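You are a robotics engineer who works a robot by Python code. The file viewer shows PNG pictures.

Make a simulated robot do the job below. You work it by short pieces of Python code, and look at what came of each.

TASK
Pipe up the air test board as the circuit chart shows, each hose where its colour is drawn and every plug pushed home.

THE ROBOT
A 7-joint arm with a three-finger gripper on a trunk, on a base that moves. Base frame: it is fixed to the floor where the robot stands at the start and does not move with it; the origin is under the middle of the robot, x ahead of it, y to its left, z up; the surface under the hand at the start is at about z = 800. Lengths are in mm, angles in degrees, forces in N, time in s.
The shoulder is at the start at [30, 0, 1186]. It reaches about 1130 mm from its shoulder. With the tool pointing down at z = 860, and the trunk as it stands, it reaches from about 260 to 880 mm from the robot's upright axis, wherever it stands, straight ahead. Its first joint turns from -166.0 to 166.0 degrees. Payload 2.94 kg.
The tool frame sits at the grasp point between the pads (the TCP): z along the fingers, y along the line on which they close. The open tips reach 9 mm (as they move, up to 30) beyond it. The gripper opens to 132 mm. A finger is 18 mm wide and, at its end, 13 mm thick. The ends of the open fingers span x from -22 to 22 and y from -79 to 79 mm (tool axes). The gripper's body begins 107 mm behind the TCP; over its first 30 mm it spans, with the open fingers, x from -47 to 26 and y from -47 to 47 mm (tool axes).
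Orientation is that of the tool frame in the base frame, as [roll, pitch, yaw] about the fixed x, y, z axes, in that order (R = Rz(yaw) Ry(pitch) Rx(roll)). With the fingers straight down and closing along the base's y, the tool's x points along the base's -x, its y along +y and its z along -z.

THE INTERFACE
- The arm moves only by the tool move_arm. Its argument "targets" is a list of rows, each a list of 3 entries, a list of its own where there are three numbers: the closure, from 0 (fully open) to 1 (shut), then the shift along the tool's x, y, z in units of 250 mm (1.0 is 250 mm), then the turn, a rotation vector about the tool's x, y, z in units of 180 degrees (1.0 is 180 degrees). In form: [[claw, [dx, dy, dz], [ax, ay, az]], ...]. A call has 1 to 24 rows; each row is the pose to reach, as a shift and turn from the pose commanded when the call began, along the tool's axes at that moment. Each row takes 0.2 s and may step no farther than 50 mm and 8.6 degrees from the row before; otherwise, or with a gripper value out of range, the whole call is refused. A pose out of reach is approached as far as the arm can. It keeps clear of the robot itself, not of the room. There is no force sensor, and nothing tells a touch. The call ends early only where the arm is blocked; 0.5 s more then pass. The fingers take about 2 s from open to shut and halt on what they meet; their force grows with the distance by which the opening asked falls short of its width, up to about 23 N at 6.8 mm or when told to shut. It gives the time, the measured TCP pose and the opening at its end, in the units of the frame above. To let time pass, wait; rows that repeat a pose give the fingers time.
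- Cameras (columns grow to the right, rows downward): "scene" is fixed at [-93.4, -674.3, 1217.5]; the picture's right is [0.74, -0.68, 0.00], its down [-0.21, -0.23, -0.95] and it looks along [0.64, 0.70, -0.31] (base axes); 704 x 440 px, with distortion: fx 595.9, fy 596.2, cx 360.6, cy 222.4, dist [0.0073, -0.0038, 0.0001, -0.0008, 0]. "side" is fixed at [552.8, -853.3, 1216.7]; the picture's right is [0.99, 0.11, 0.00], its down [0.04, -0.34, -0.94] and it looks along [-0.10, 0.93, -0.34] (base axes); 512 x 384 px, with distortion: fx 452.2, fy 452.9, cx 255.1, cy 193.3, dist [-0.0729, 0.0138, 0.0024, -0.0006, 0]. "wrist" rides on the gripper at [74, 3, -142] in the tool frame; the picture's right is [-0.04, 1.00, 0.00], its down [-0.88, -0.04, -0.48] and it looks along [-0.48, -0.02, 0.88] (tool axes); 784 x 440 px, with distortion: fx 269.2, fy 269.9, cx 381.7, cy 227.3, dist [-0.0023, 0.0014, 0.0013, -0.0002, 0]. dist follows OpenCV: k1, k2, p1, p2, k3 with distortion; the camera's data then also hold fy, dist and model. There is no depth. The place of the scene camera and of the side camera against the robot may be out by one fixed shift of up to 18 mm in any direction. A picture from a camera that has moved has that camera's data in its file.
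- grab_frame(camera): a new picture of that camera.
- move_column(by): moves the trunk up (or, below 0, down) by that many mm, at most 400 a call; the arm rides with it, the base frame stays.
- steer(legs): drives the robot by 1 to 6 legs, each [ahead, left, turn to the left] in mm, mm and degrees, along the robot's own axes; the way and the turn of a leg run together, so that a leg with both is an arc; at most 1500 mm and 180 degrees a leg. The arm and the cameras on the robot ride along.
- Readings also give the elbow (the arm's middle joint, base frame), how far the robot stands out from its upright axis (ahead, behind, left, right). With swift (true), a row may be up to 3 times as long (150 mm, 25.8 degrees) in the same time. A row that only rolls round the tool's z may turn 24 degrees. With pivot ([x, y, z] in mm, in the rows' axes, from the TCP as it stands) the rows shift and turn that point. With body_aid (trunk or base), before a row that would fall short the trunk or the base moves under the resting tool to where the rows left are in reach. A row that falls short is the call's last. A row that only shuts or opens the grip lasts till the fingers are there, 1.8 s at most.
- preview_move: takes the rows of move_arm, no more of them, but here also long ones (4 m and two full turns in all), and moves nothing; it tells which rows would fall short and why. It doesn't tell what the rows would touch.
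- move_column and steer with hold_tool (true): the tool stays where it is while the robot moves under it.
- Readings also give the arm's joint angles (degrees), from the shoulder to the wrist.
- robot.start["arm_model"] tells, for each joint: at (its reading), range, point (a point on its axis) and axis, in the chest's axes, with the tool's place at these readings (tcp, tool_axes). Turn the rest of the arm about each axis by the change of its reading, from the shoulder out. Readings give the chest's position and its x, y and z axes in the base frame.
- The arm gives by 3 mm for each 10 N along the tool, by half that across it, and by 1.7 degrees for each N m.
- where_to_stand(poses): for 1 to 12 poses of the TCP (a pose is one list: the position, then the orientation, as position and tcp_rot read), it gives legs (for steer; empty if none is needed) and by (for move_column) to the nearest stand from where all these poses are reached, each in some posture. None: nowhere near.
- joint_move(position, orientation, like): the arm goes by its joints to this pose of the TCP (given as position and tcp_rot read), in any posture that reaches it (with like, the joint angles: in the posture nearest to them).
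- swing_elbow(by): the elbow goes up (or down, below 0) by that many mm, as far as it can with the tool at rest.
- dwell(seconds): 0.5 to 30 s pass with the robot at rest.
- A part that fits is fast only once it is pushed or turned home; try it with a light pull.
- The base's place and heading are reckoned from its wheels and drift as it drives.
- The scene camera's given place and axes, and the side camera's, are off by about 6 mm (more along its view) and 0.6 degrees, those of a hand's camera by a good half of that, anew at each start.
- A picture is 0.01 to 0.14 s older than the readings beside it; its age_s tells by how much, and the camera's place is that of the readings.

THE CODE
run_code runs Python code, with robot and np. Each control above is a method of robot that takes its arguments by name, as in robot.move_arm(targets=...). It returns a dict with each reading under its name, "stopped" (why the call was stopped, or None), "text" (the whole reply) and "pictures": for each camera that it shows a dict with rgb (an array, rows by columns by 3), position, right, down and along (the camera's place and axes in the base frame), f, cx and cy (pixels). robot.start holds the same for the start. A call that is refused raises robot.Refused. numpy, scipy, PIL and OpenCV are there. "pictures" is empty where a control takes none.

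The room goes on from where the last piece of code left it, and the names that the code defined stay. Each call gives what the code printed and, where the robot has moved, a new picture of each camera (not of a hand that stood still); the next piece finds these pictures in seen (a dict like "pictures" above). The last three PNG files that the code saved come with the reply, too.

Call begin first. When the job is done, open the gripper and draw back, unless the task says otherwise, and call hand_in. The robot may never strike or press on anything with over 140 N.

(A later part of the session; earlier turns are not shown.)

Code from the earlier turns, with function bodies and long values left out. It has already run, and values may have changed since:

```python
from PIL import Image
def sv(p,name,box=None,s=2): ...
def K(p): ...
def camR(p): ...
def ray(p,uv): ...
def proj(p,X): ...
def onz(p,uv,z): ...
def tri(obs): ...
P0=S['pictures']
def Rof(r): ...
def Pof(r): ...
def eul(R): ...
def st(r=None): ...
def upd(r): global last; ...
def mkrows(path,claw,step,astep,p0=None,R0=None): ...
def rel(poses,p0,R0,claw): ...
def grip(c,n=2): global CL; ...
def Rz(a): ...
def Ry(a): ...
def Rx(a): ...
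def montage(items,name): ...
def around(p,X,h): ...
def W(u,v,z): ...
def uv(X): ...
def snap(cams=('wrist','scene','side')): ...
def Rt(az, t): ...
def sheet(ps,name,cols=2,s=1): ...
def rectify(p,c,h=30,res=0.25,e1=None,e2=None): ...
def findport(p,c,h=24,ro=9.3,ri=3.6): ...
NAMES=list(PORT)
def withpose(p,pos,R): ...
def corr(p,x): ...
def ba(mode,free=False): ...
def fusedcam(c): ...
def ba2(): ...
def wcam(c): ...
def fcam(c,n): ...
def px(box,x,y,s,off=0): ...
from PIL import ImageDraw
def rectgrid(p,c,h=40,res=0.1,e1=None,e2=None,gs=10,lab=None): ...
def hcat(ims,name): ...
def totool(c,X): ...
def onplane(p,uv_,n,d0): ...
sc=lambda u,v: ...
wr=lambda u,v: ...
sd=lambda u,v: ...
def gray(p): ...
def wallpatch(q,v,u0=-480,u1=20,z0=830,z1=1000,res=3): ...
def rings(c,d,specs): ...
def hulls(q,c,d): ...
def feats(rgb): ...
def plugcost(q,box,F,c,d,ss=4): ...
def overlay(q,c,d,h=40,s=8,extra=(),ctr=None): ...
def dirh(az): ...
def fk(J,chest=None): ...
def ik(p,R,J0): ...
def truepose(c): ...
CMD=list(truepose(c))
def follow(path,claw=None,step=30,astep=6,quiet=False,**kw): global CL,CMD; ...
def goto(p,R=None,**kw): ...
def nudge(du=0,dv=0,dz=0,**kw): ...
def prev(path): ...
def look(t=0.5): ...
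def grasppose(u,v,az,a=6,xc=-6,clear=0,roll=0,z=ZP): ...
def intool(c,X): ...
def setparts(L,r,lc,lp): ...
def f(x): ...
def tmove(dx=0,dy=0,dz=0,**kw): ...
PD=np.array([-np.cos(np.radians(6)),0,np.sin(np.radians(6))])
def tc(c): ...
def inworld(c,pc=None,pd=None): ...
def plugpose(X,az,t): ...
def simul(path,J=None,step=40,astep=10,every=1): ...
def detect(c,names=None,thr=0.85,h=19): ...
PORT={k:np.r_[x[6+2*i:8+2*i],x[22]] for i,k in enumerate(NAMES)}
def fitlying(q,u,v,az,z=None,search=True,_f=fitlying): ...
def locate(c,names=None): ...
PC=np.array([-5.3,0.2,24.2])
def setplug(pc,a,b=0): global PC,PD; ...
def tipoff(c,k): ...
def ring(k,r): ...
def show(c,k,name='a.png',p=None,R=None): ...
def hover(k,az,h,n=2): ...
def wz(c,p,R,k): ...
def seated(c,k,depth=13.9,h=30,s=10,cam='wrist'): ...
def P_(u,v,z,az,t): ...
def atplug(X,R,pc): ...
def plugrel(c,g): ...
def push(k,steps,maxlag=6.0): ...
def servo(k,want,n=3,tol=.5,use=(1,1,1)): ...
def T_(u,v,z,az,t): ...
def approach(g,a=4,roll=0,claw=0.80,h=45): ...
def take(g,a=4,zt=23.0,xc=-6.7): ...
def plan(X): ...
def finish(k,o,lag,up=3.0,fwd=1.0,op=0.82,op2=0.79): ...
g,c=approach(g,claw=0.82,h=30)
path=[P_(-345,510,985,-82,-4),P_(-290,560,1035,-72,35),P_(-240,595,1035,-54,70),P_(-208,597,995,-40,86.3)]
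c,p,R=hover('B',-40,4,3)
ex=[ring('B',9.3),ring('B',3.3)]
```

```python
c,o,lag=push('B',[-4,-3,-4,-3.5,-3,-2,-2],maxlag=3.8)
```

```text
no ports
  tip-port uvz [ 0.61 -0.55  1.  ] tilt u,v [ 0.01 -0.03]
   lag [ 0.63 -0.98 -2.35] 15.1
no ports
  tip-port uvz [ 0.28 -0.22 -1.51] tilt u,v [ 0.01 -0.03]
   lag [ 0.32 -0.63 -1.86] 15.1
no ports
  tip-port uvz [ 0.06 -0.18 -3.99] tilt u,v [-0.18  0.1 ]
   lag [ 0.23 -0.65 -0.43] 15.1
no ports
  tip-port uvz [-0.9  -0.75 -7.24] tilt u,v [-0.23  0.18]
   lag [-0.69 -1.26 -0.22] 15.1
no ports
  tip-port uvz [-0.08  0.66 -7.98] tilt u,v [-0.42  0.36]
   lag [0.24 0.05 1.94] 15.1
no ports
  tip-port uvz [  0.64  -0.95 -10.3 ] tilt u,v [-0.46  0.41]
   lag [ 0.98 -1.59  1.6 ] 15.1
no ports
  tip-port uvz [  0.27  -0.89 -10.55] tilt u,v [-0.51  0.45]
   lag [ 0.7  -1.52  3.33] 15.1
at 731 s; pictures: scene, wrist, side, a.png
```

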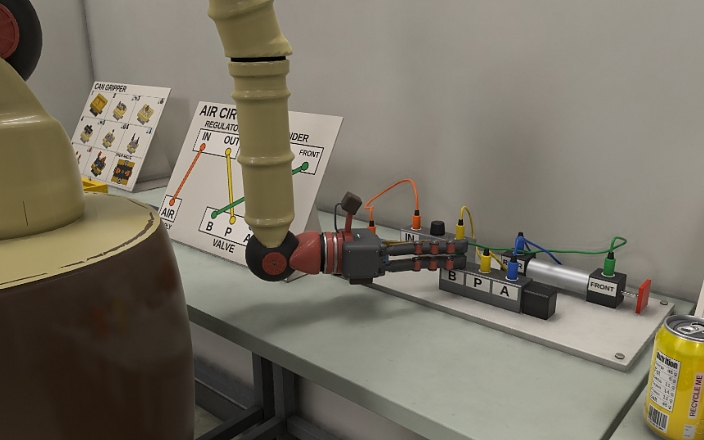

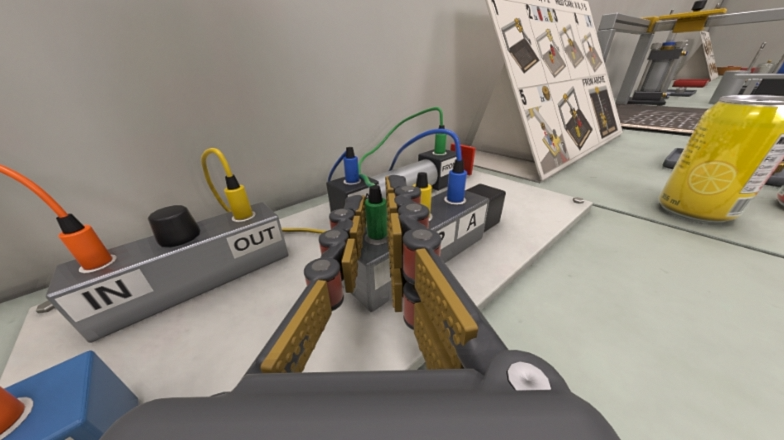

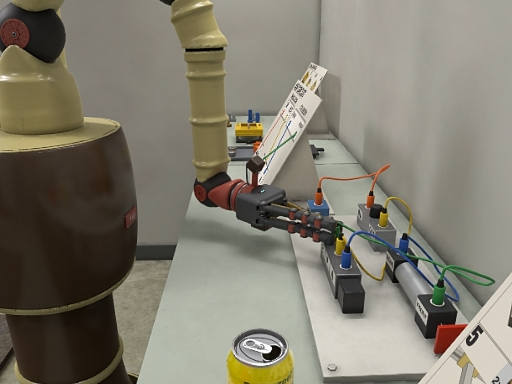

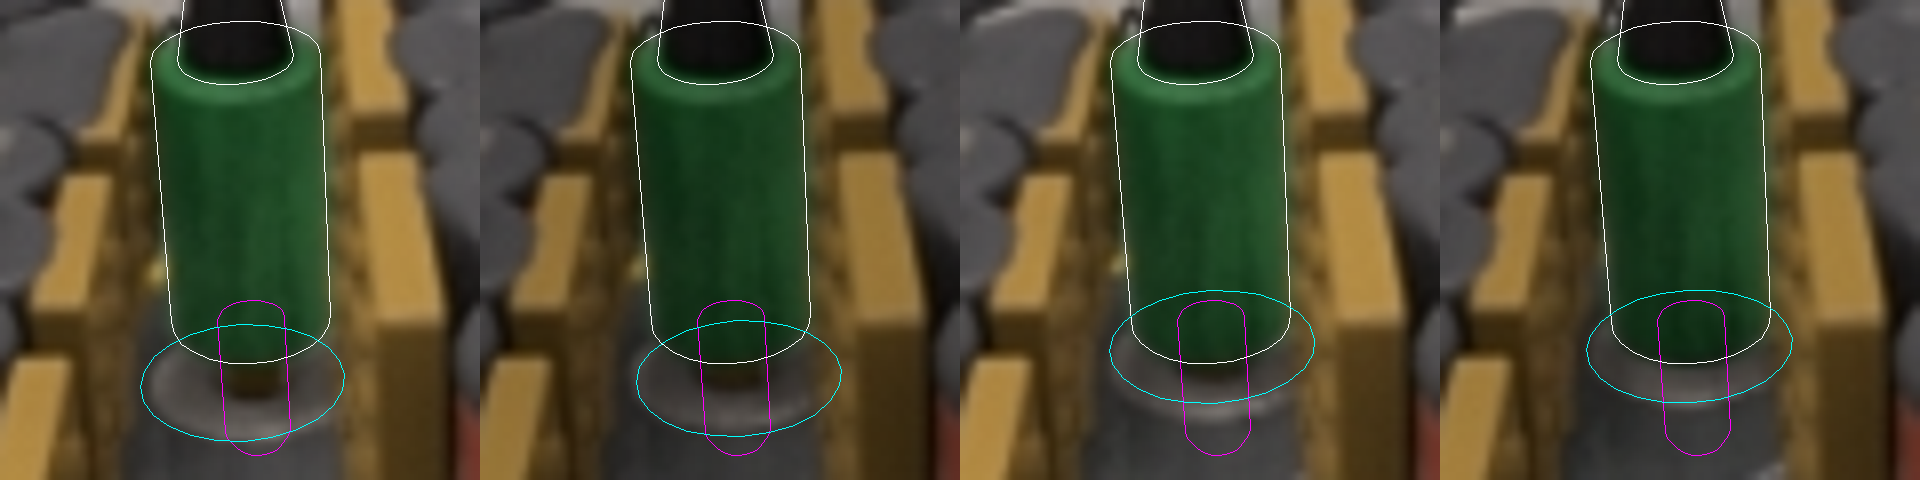

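```python
c,o,lag=push('B',[-2])
o[2]=-11.0
finish('B',o,lag,up=4.8,fwd=0.0,op=0.835,op2=0.82)
```

```text
no ports
  tip-port uvz [  0.52  -0.45 -10.74] tilt u,v [-0.75  0.63]
   lag [ 1.07 -1.19  5.02] 15.1
t 734.3 pos [600.8, -111.1, 880.3] rot [173.2, -86.8, -25.2] gap 21.6 J [-4.8, 23.4, 83.7, 71.2, -143.2, 85.6, -1.2] stop None
no ports
  tip-port uvz [  0.92  -0.78 -10.86] tilt u,v [-0.64  0.14]
no ports
  tip-port uvz [-0.4  -0.13 -9.46] tilt u,v [-0.27 -0.17]
no ports
  tip-port uvz [-1.    0.26 -5.59] tilt u,v [-0.24 -0.2 ]
no ports
  tip-port uvz [ 1.08  1.29 -6.11] tilt u,v [-0.2 -0.2]
t 740.5 pos [602.4, -113.3, 882.8] rot [176.4, -86.5, -28.6] gap 14.7 J [-4.9, 22.4, 83.6, 72.2, -142.9, 85.1, -1.2] stop None
no ports
  tip-port uvz [-0.09 -0.32 -6.83] tilt u,v [-0.22 -0.03]
no ports
  tip-port uvz [-0.72  0.5  -7.94] tilt u,v [-0.59  0.52]
   lag [-0.77 -0.86  1.08] 14.7
no ports
  tip-port uvz [ 0.47 -0.28 -9.8 ] tilt u,v [-0.8   0.52]
   lag [ 0.59 -1.6   4.09] 14.7
no ports
  tip-port uvz [  0.07   0.45 -10.18] tilt u,v [-1.02  0.79]
   lag [ 0.35 -1.01  5.47] 14.7
  moved by -3.3487743255799387
no ports
  tip-port uvz [ -0.86   0.27 -10.4 ] tilt u,v [-0.34  0.07]
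   pull lag [-1.07 -0.84 -2.33] rose -0.22070656180358128
t 748.9 pos [602.7, -111.6, 879.1] rot [176.4, -86.7, -28.5] gap 23.3 J [-5.1, 23.5, 83.5, 71.4, -142.7, 85.6, -1.0] stop None
no ports
at 749 s; pictures: scene, wrist, side, a.png
```

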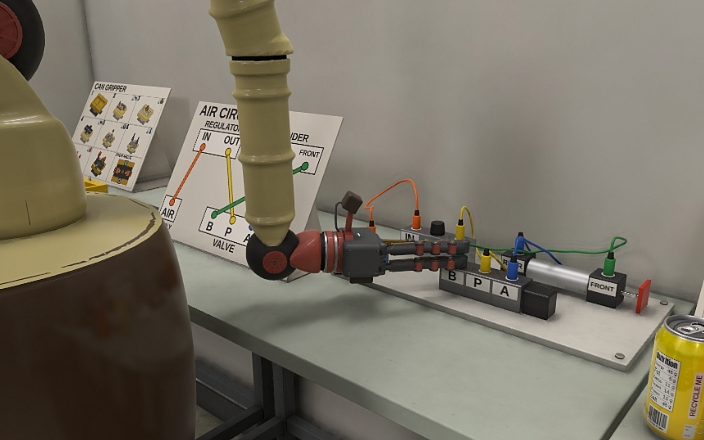

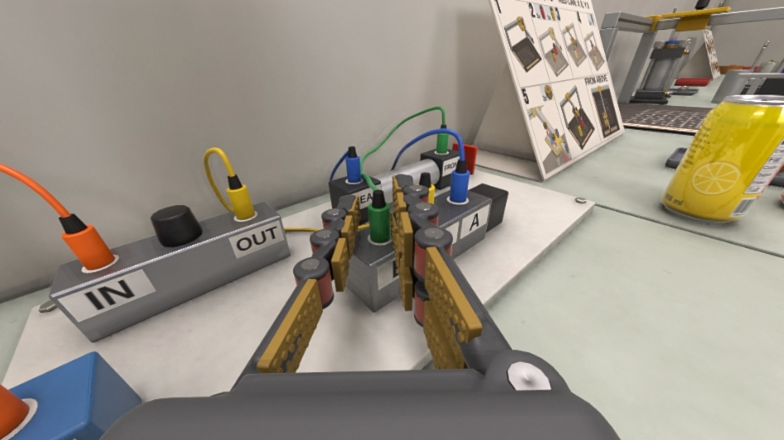

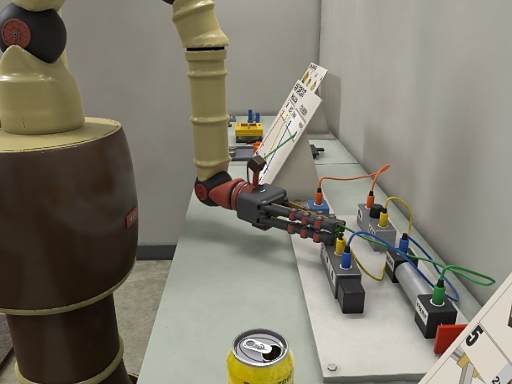

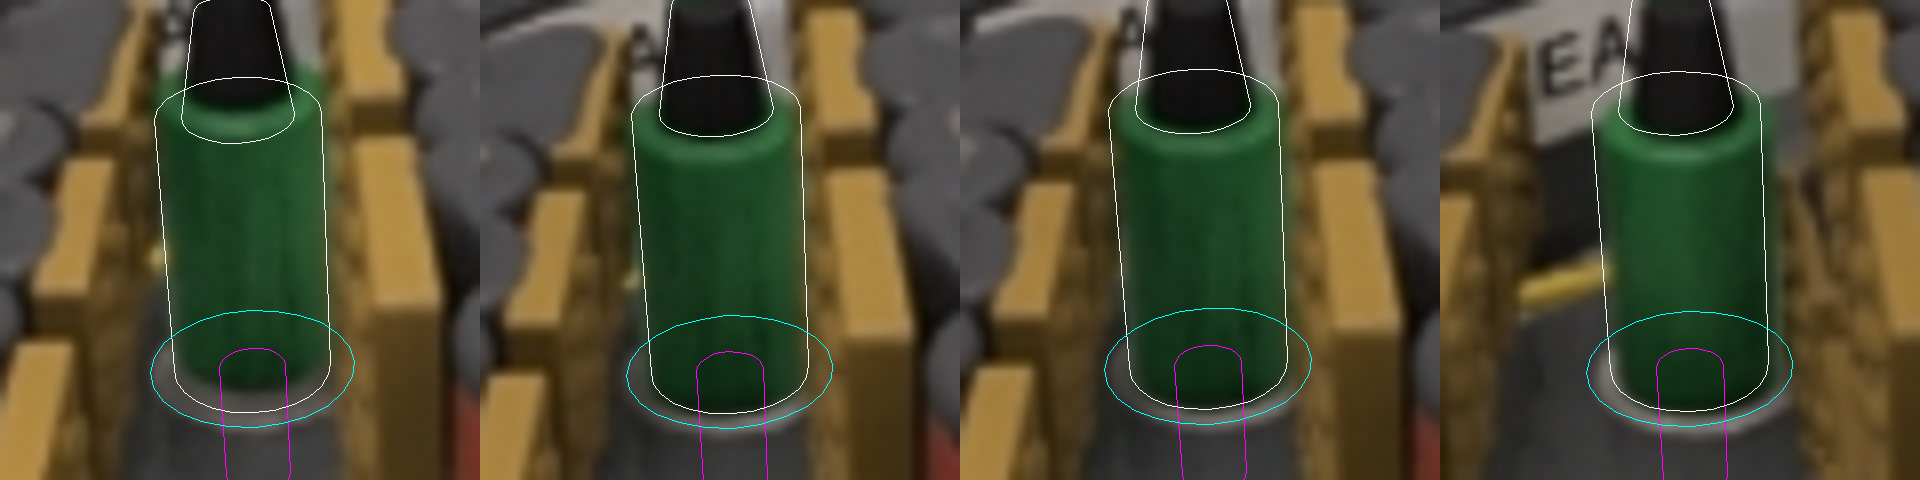

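```python
goto(CMD[0]-CMD[1][:,2]*20+[0,0,4],step=4,quiet=True); goto(CMD[0]-CMD[1][:,2]*22+[0,0,12],step=8,quiet=True)
grip(0.55,3); I1=look()
nudge(dz=60,du=-20,step=15,quiet=True)
follow([T_(-200,520,1050,-45,70),T_(-200,480,1080,-65,25),T_(-230,450,1080,-110,0),T_(-250,450,1100,180,0)],step=35,astep=7)
grip(0.0,3); c=look(1); I2=c
def tiles(c,cam,h,s):
    T=[]
    for k in NAMES:
        im=seated(c,k,h=h,s=s,cam=cam); ImageDraw.Draw(im).text((4,4),k,fill=(255,255,0)); T.append(np.array(im))
    return Image.fromarray(np.vstack([np.hstack(T[:4]),np.hstack(T[4:])]))
tiles(c,'scene',20,12).save('a.png'); tiles(c,'side',20,12).save('b.png'); sv(c['scene'],'c.png',(140,80,704,440),3)
```

```text
t 753.4 pos [565.8, -90.1, 895.8] rot [175.6, -86.4, -27.8] gap 59.2 J [-9.6, 18.0, 85.3, 77.9, -138.2, 87.4, 0.7] stop None
t 762.9 pos [478.8, -184.6, 1097.8] rot [-179.8, -0.1, -172.1] gap 59.4 J [22.5, 11.2, 7.8, 115.1, -0.2, 45.8, -30.2] stop None
   meas-cmd uvz [ 1.34 -1.12 -2.2 ] rot [ 0.2  0.1 -0. ]
t 764.9 pos [478.4, -184.8, 1097.5] rot [-179.8, 0.1, -172.2] gap 132.0 J [22.7, 11.0, 7.9, 115.3, 0.2, 45.5, -30.7] stop None
at 766 s; pictures: scene, wrist, side, a.png, b.png, c.png
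```

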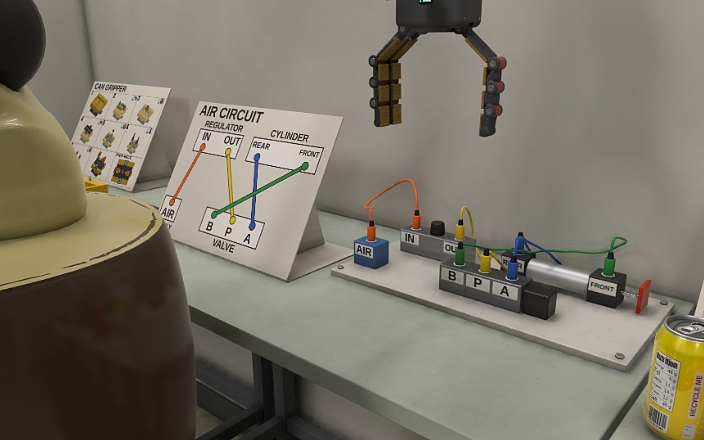

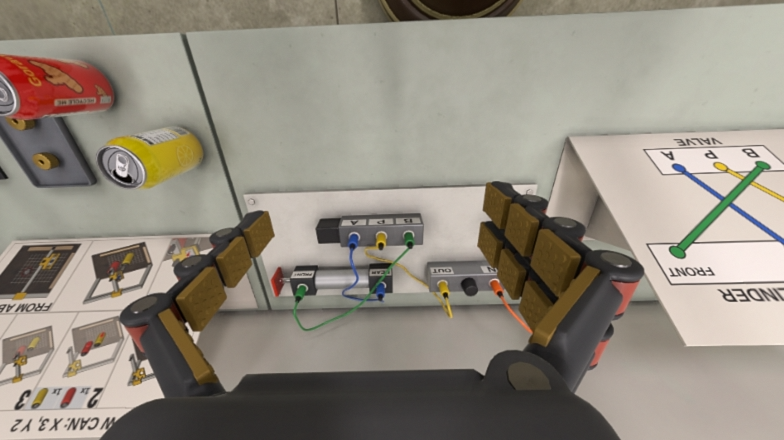

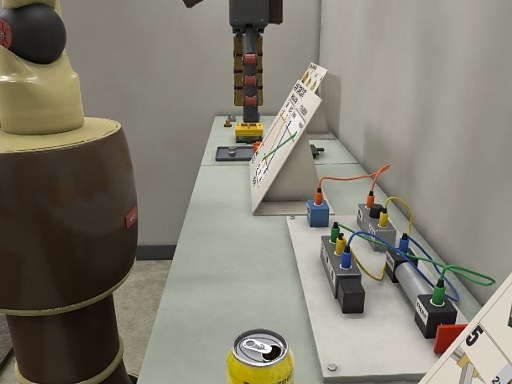

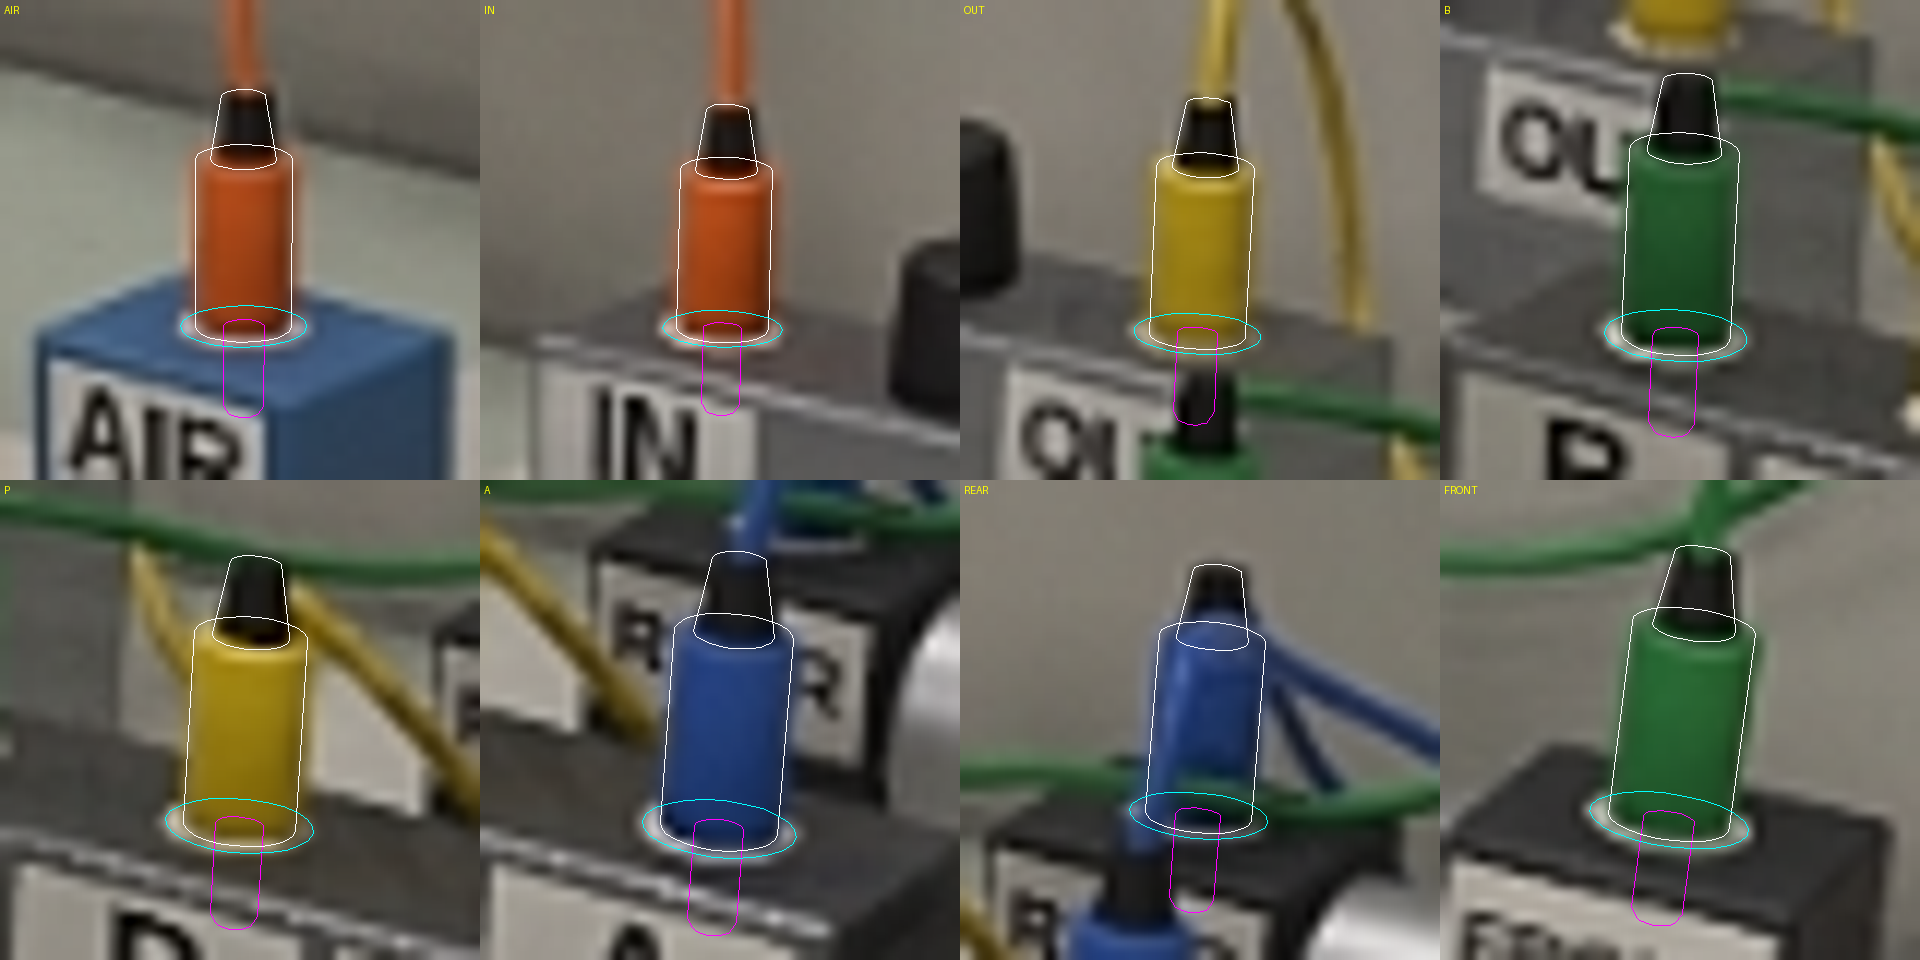

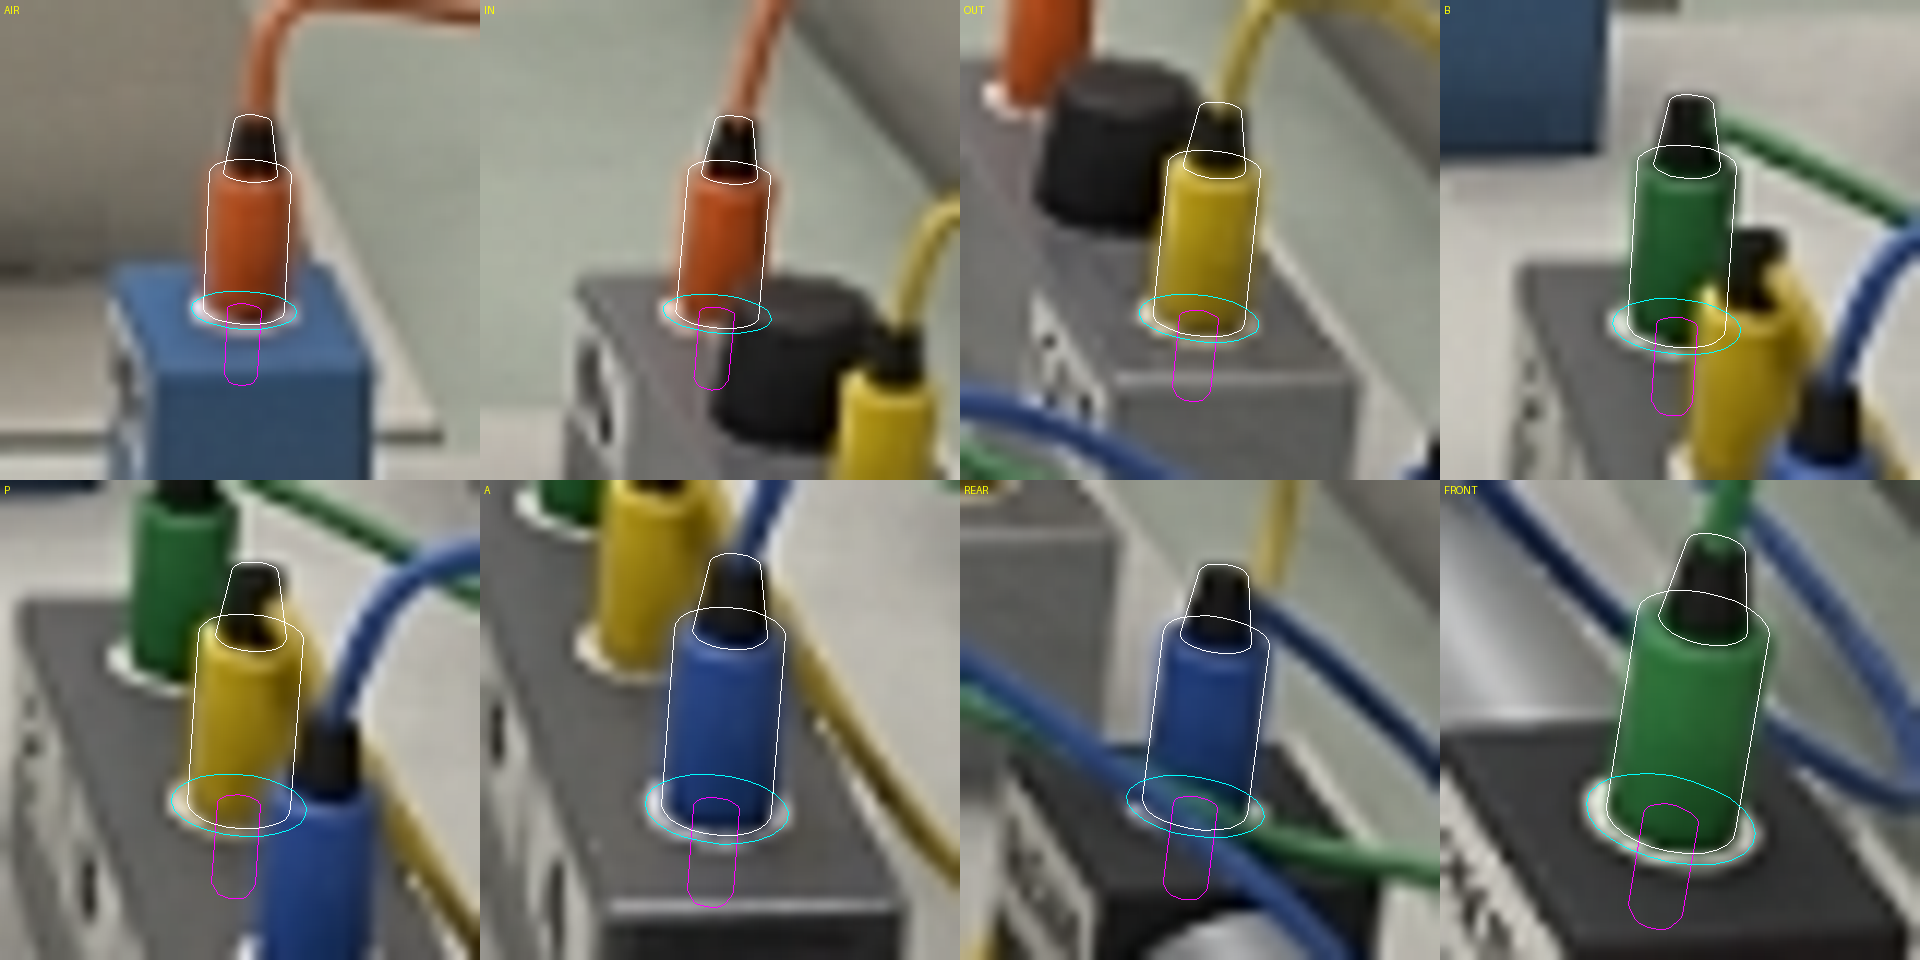

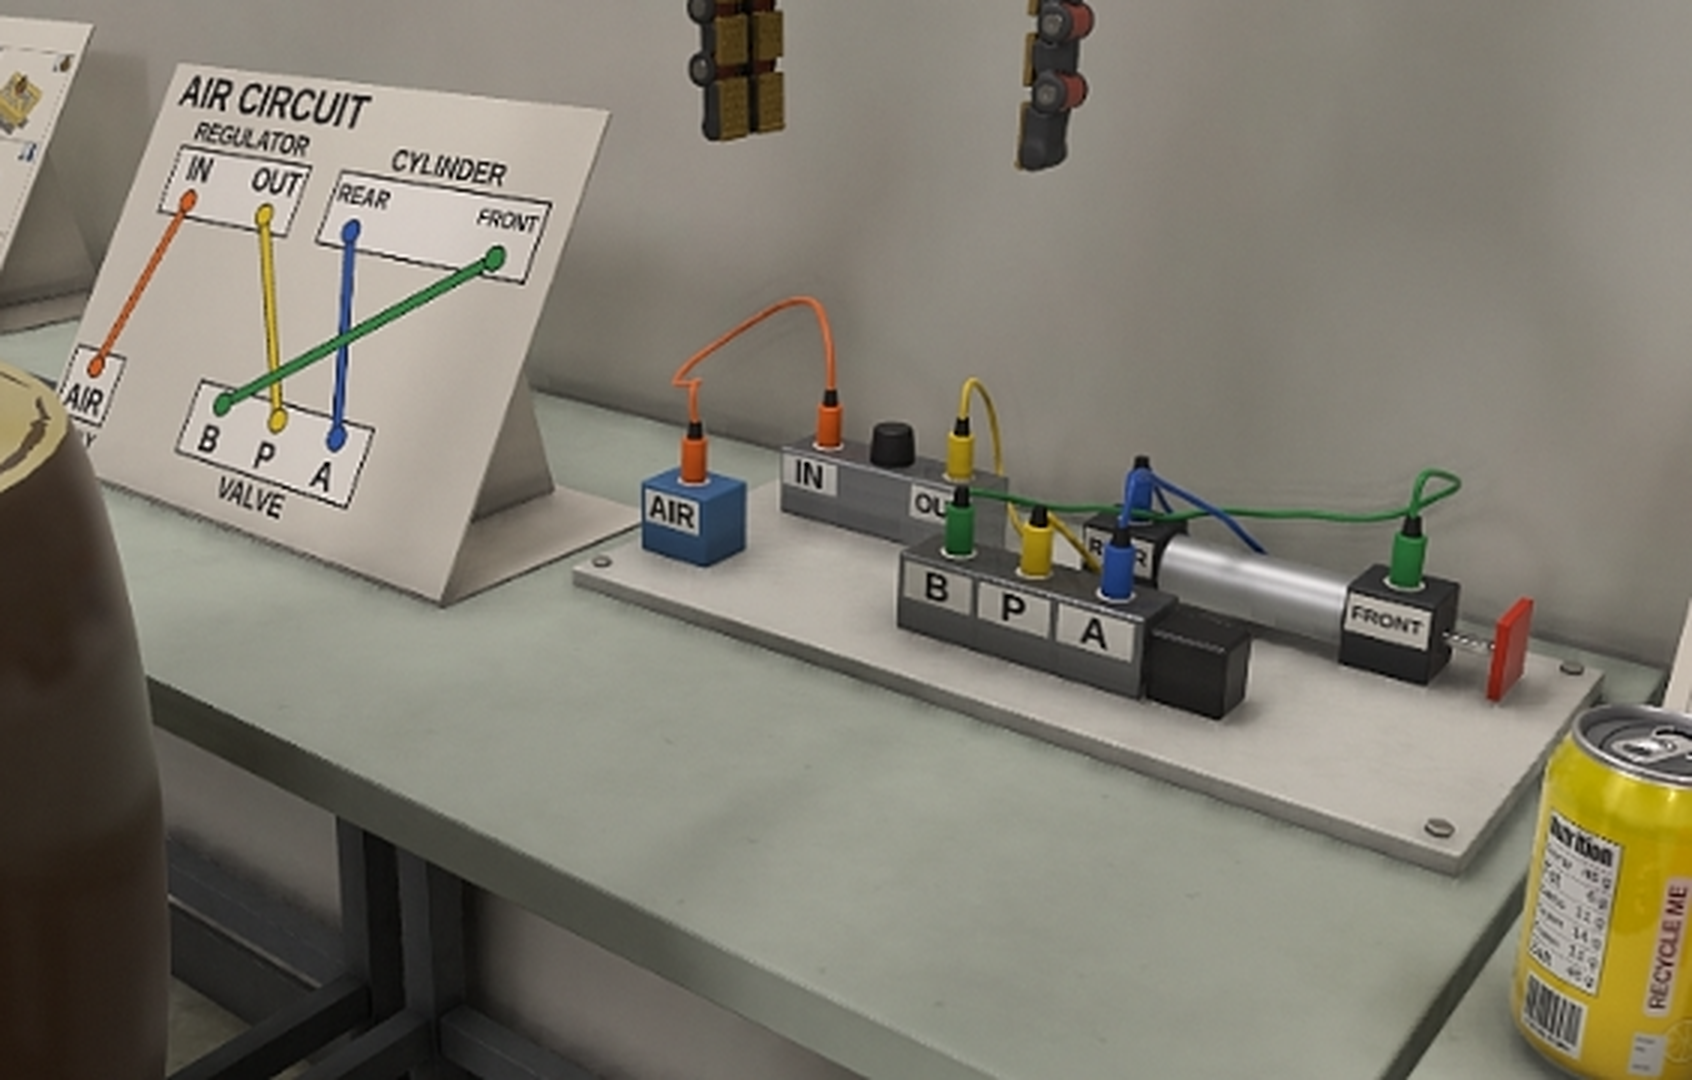

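```python
nudge(dz=45,step=20); c=look(15)
def dif(a,b): return np.clip(np.abs(a['rgb'].astype(int)-b['rgb'].astype(int))*3,0,255).astype(np.uint8)
hcat([Image.fromarray(dif(c['scene'],P0['scene'])),Image.fromarray(dif(c['side'],P0['side']))],'a.png')
for k in NAMES:
    b=around(fcam(c,'scene'),PORT[k]+[0,0,15],14); print(k,round(float(dif(c['scene'],I2['scene'])[b[1]:b[3],b[0]:b[2]].mean()/3),1),end='  ')
```

```text
t 767.0 pos [478.6, -184.0, 1141.8] rot [-179.8, 0.2, -172.2] gap 132.0 J [22.6, 8.6, 5.8, 113.9, 0.2, 51.3, -30.6] stop None
   meas-cmd uvz [ 1.97 -1.23 -3.2 ] rot [ 0.2 -0.2  0.1]
AIR 1.1  IN 1.4  OUT 1.4  B 0.9  P 1.3  A 1.1  REAR 1.1  FRONT 1.0
at 782 s; pictures: scene, wrist, side, a.png
```

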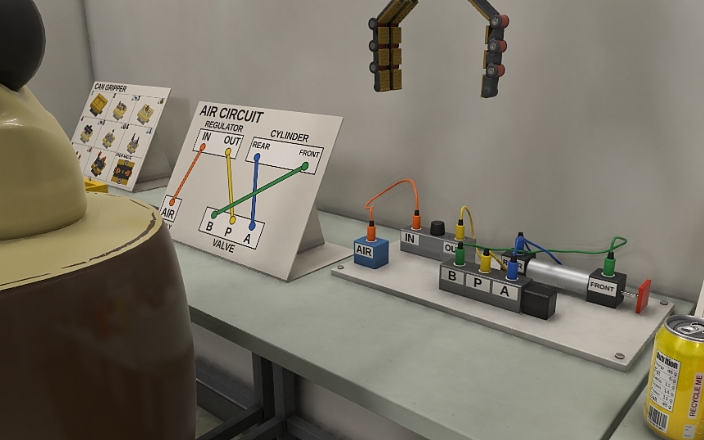

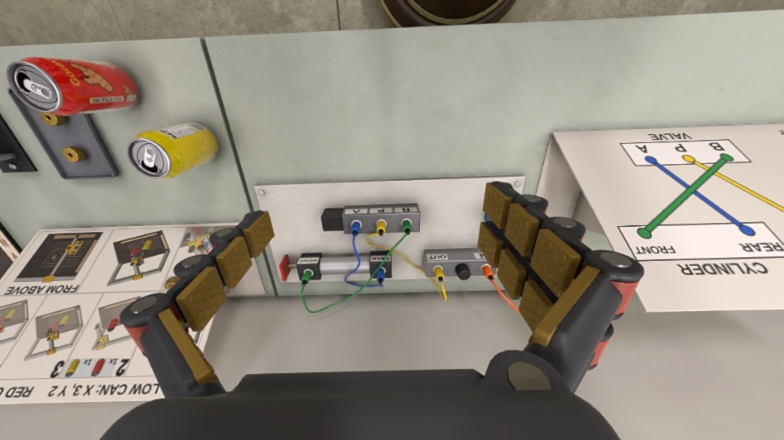

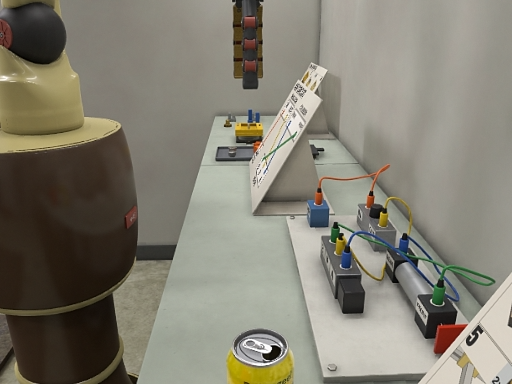

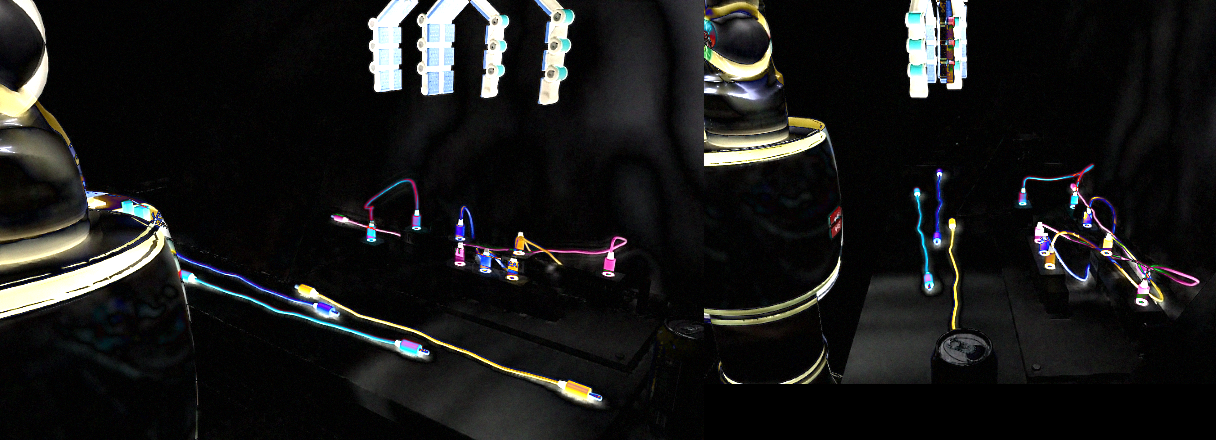

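```python
from PIL import Image
for c in ["scene","side","wrist"]:
    r = robot.grab_frame(camera=c)
    p = r["pictures"][c]
    im = Image.fromarray(np.asarray(p["rgb"]).astype(np.uint8))
    im = im.resize((im.width*2, im.height*2), Image.LANCZOS)
    im.save(f"final_{c}.png")
print(r["text"][:1200])
```

```text
taken
at 782 s; pictures: final_scene.png, final_side.png, final_wrist.png
```

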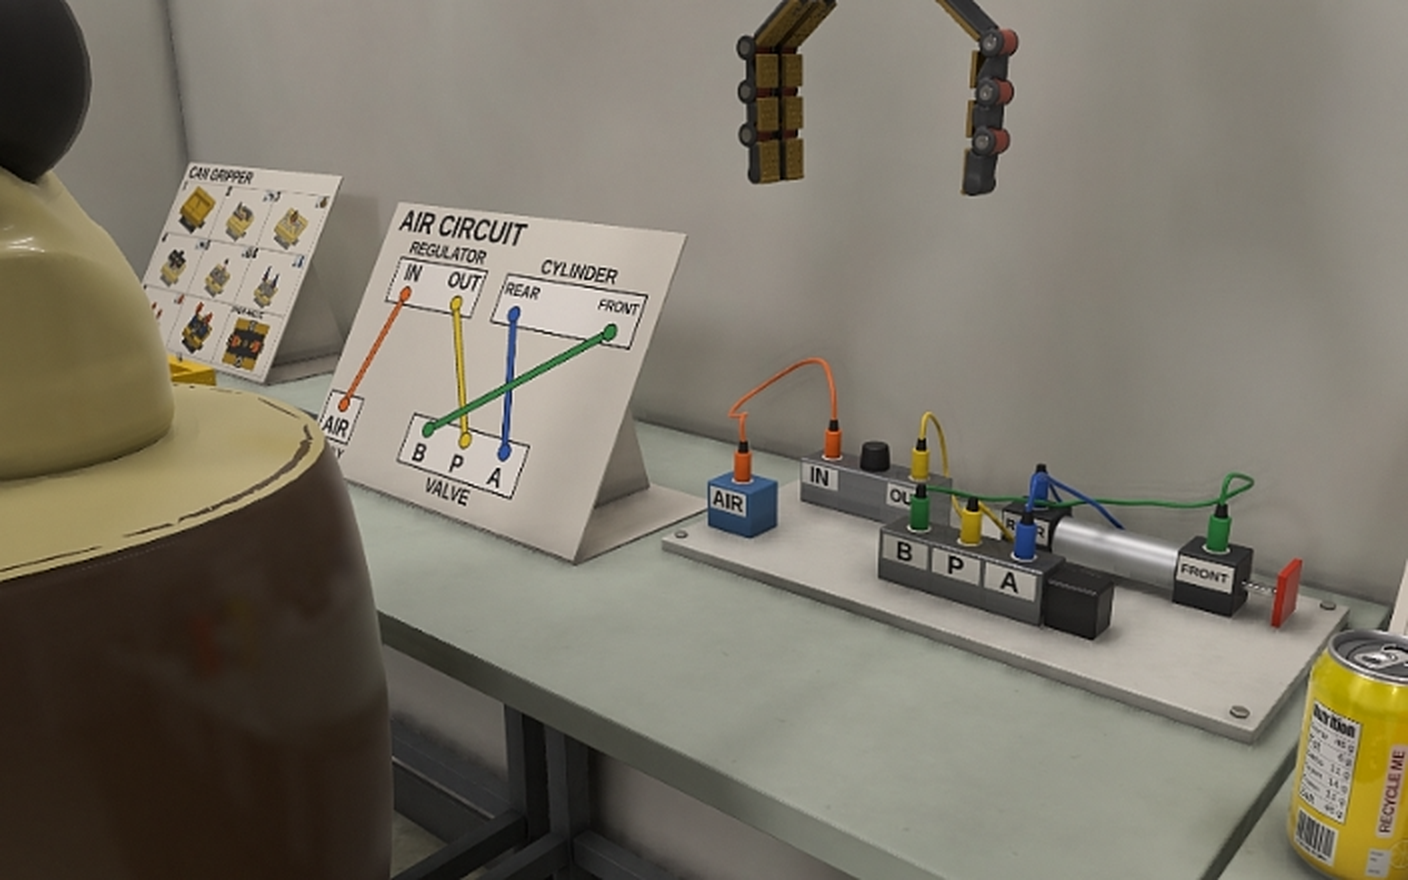

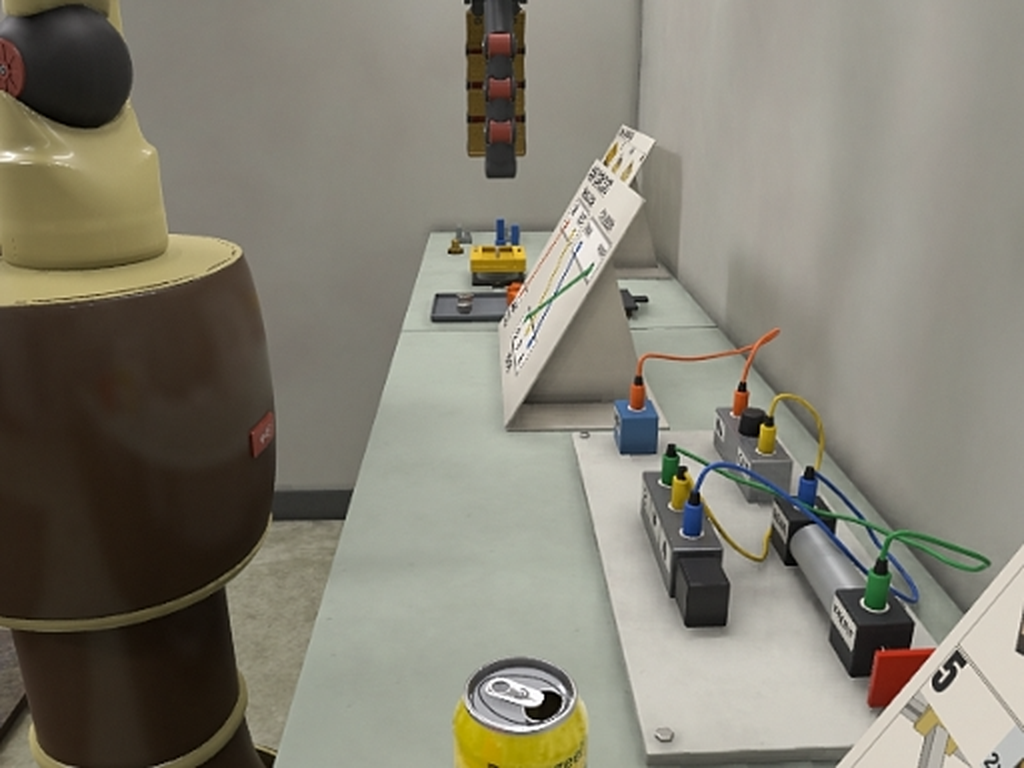

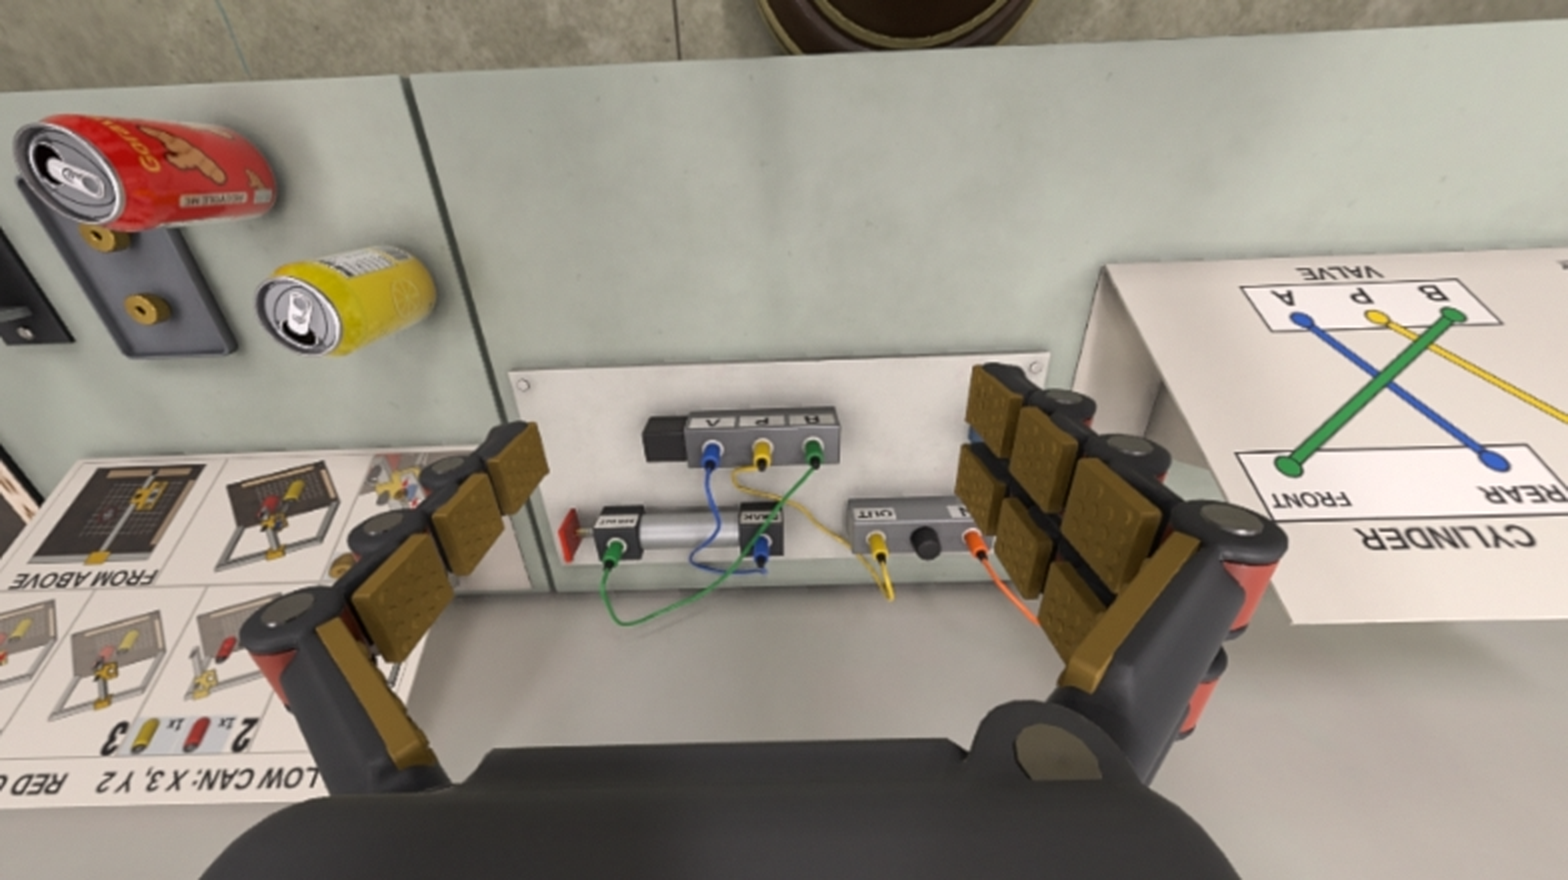

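Request:
hand_in()

```text
Handed in.
```

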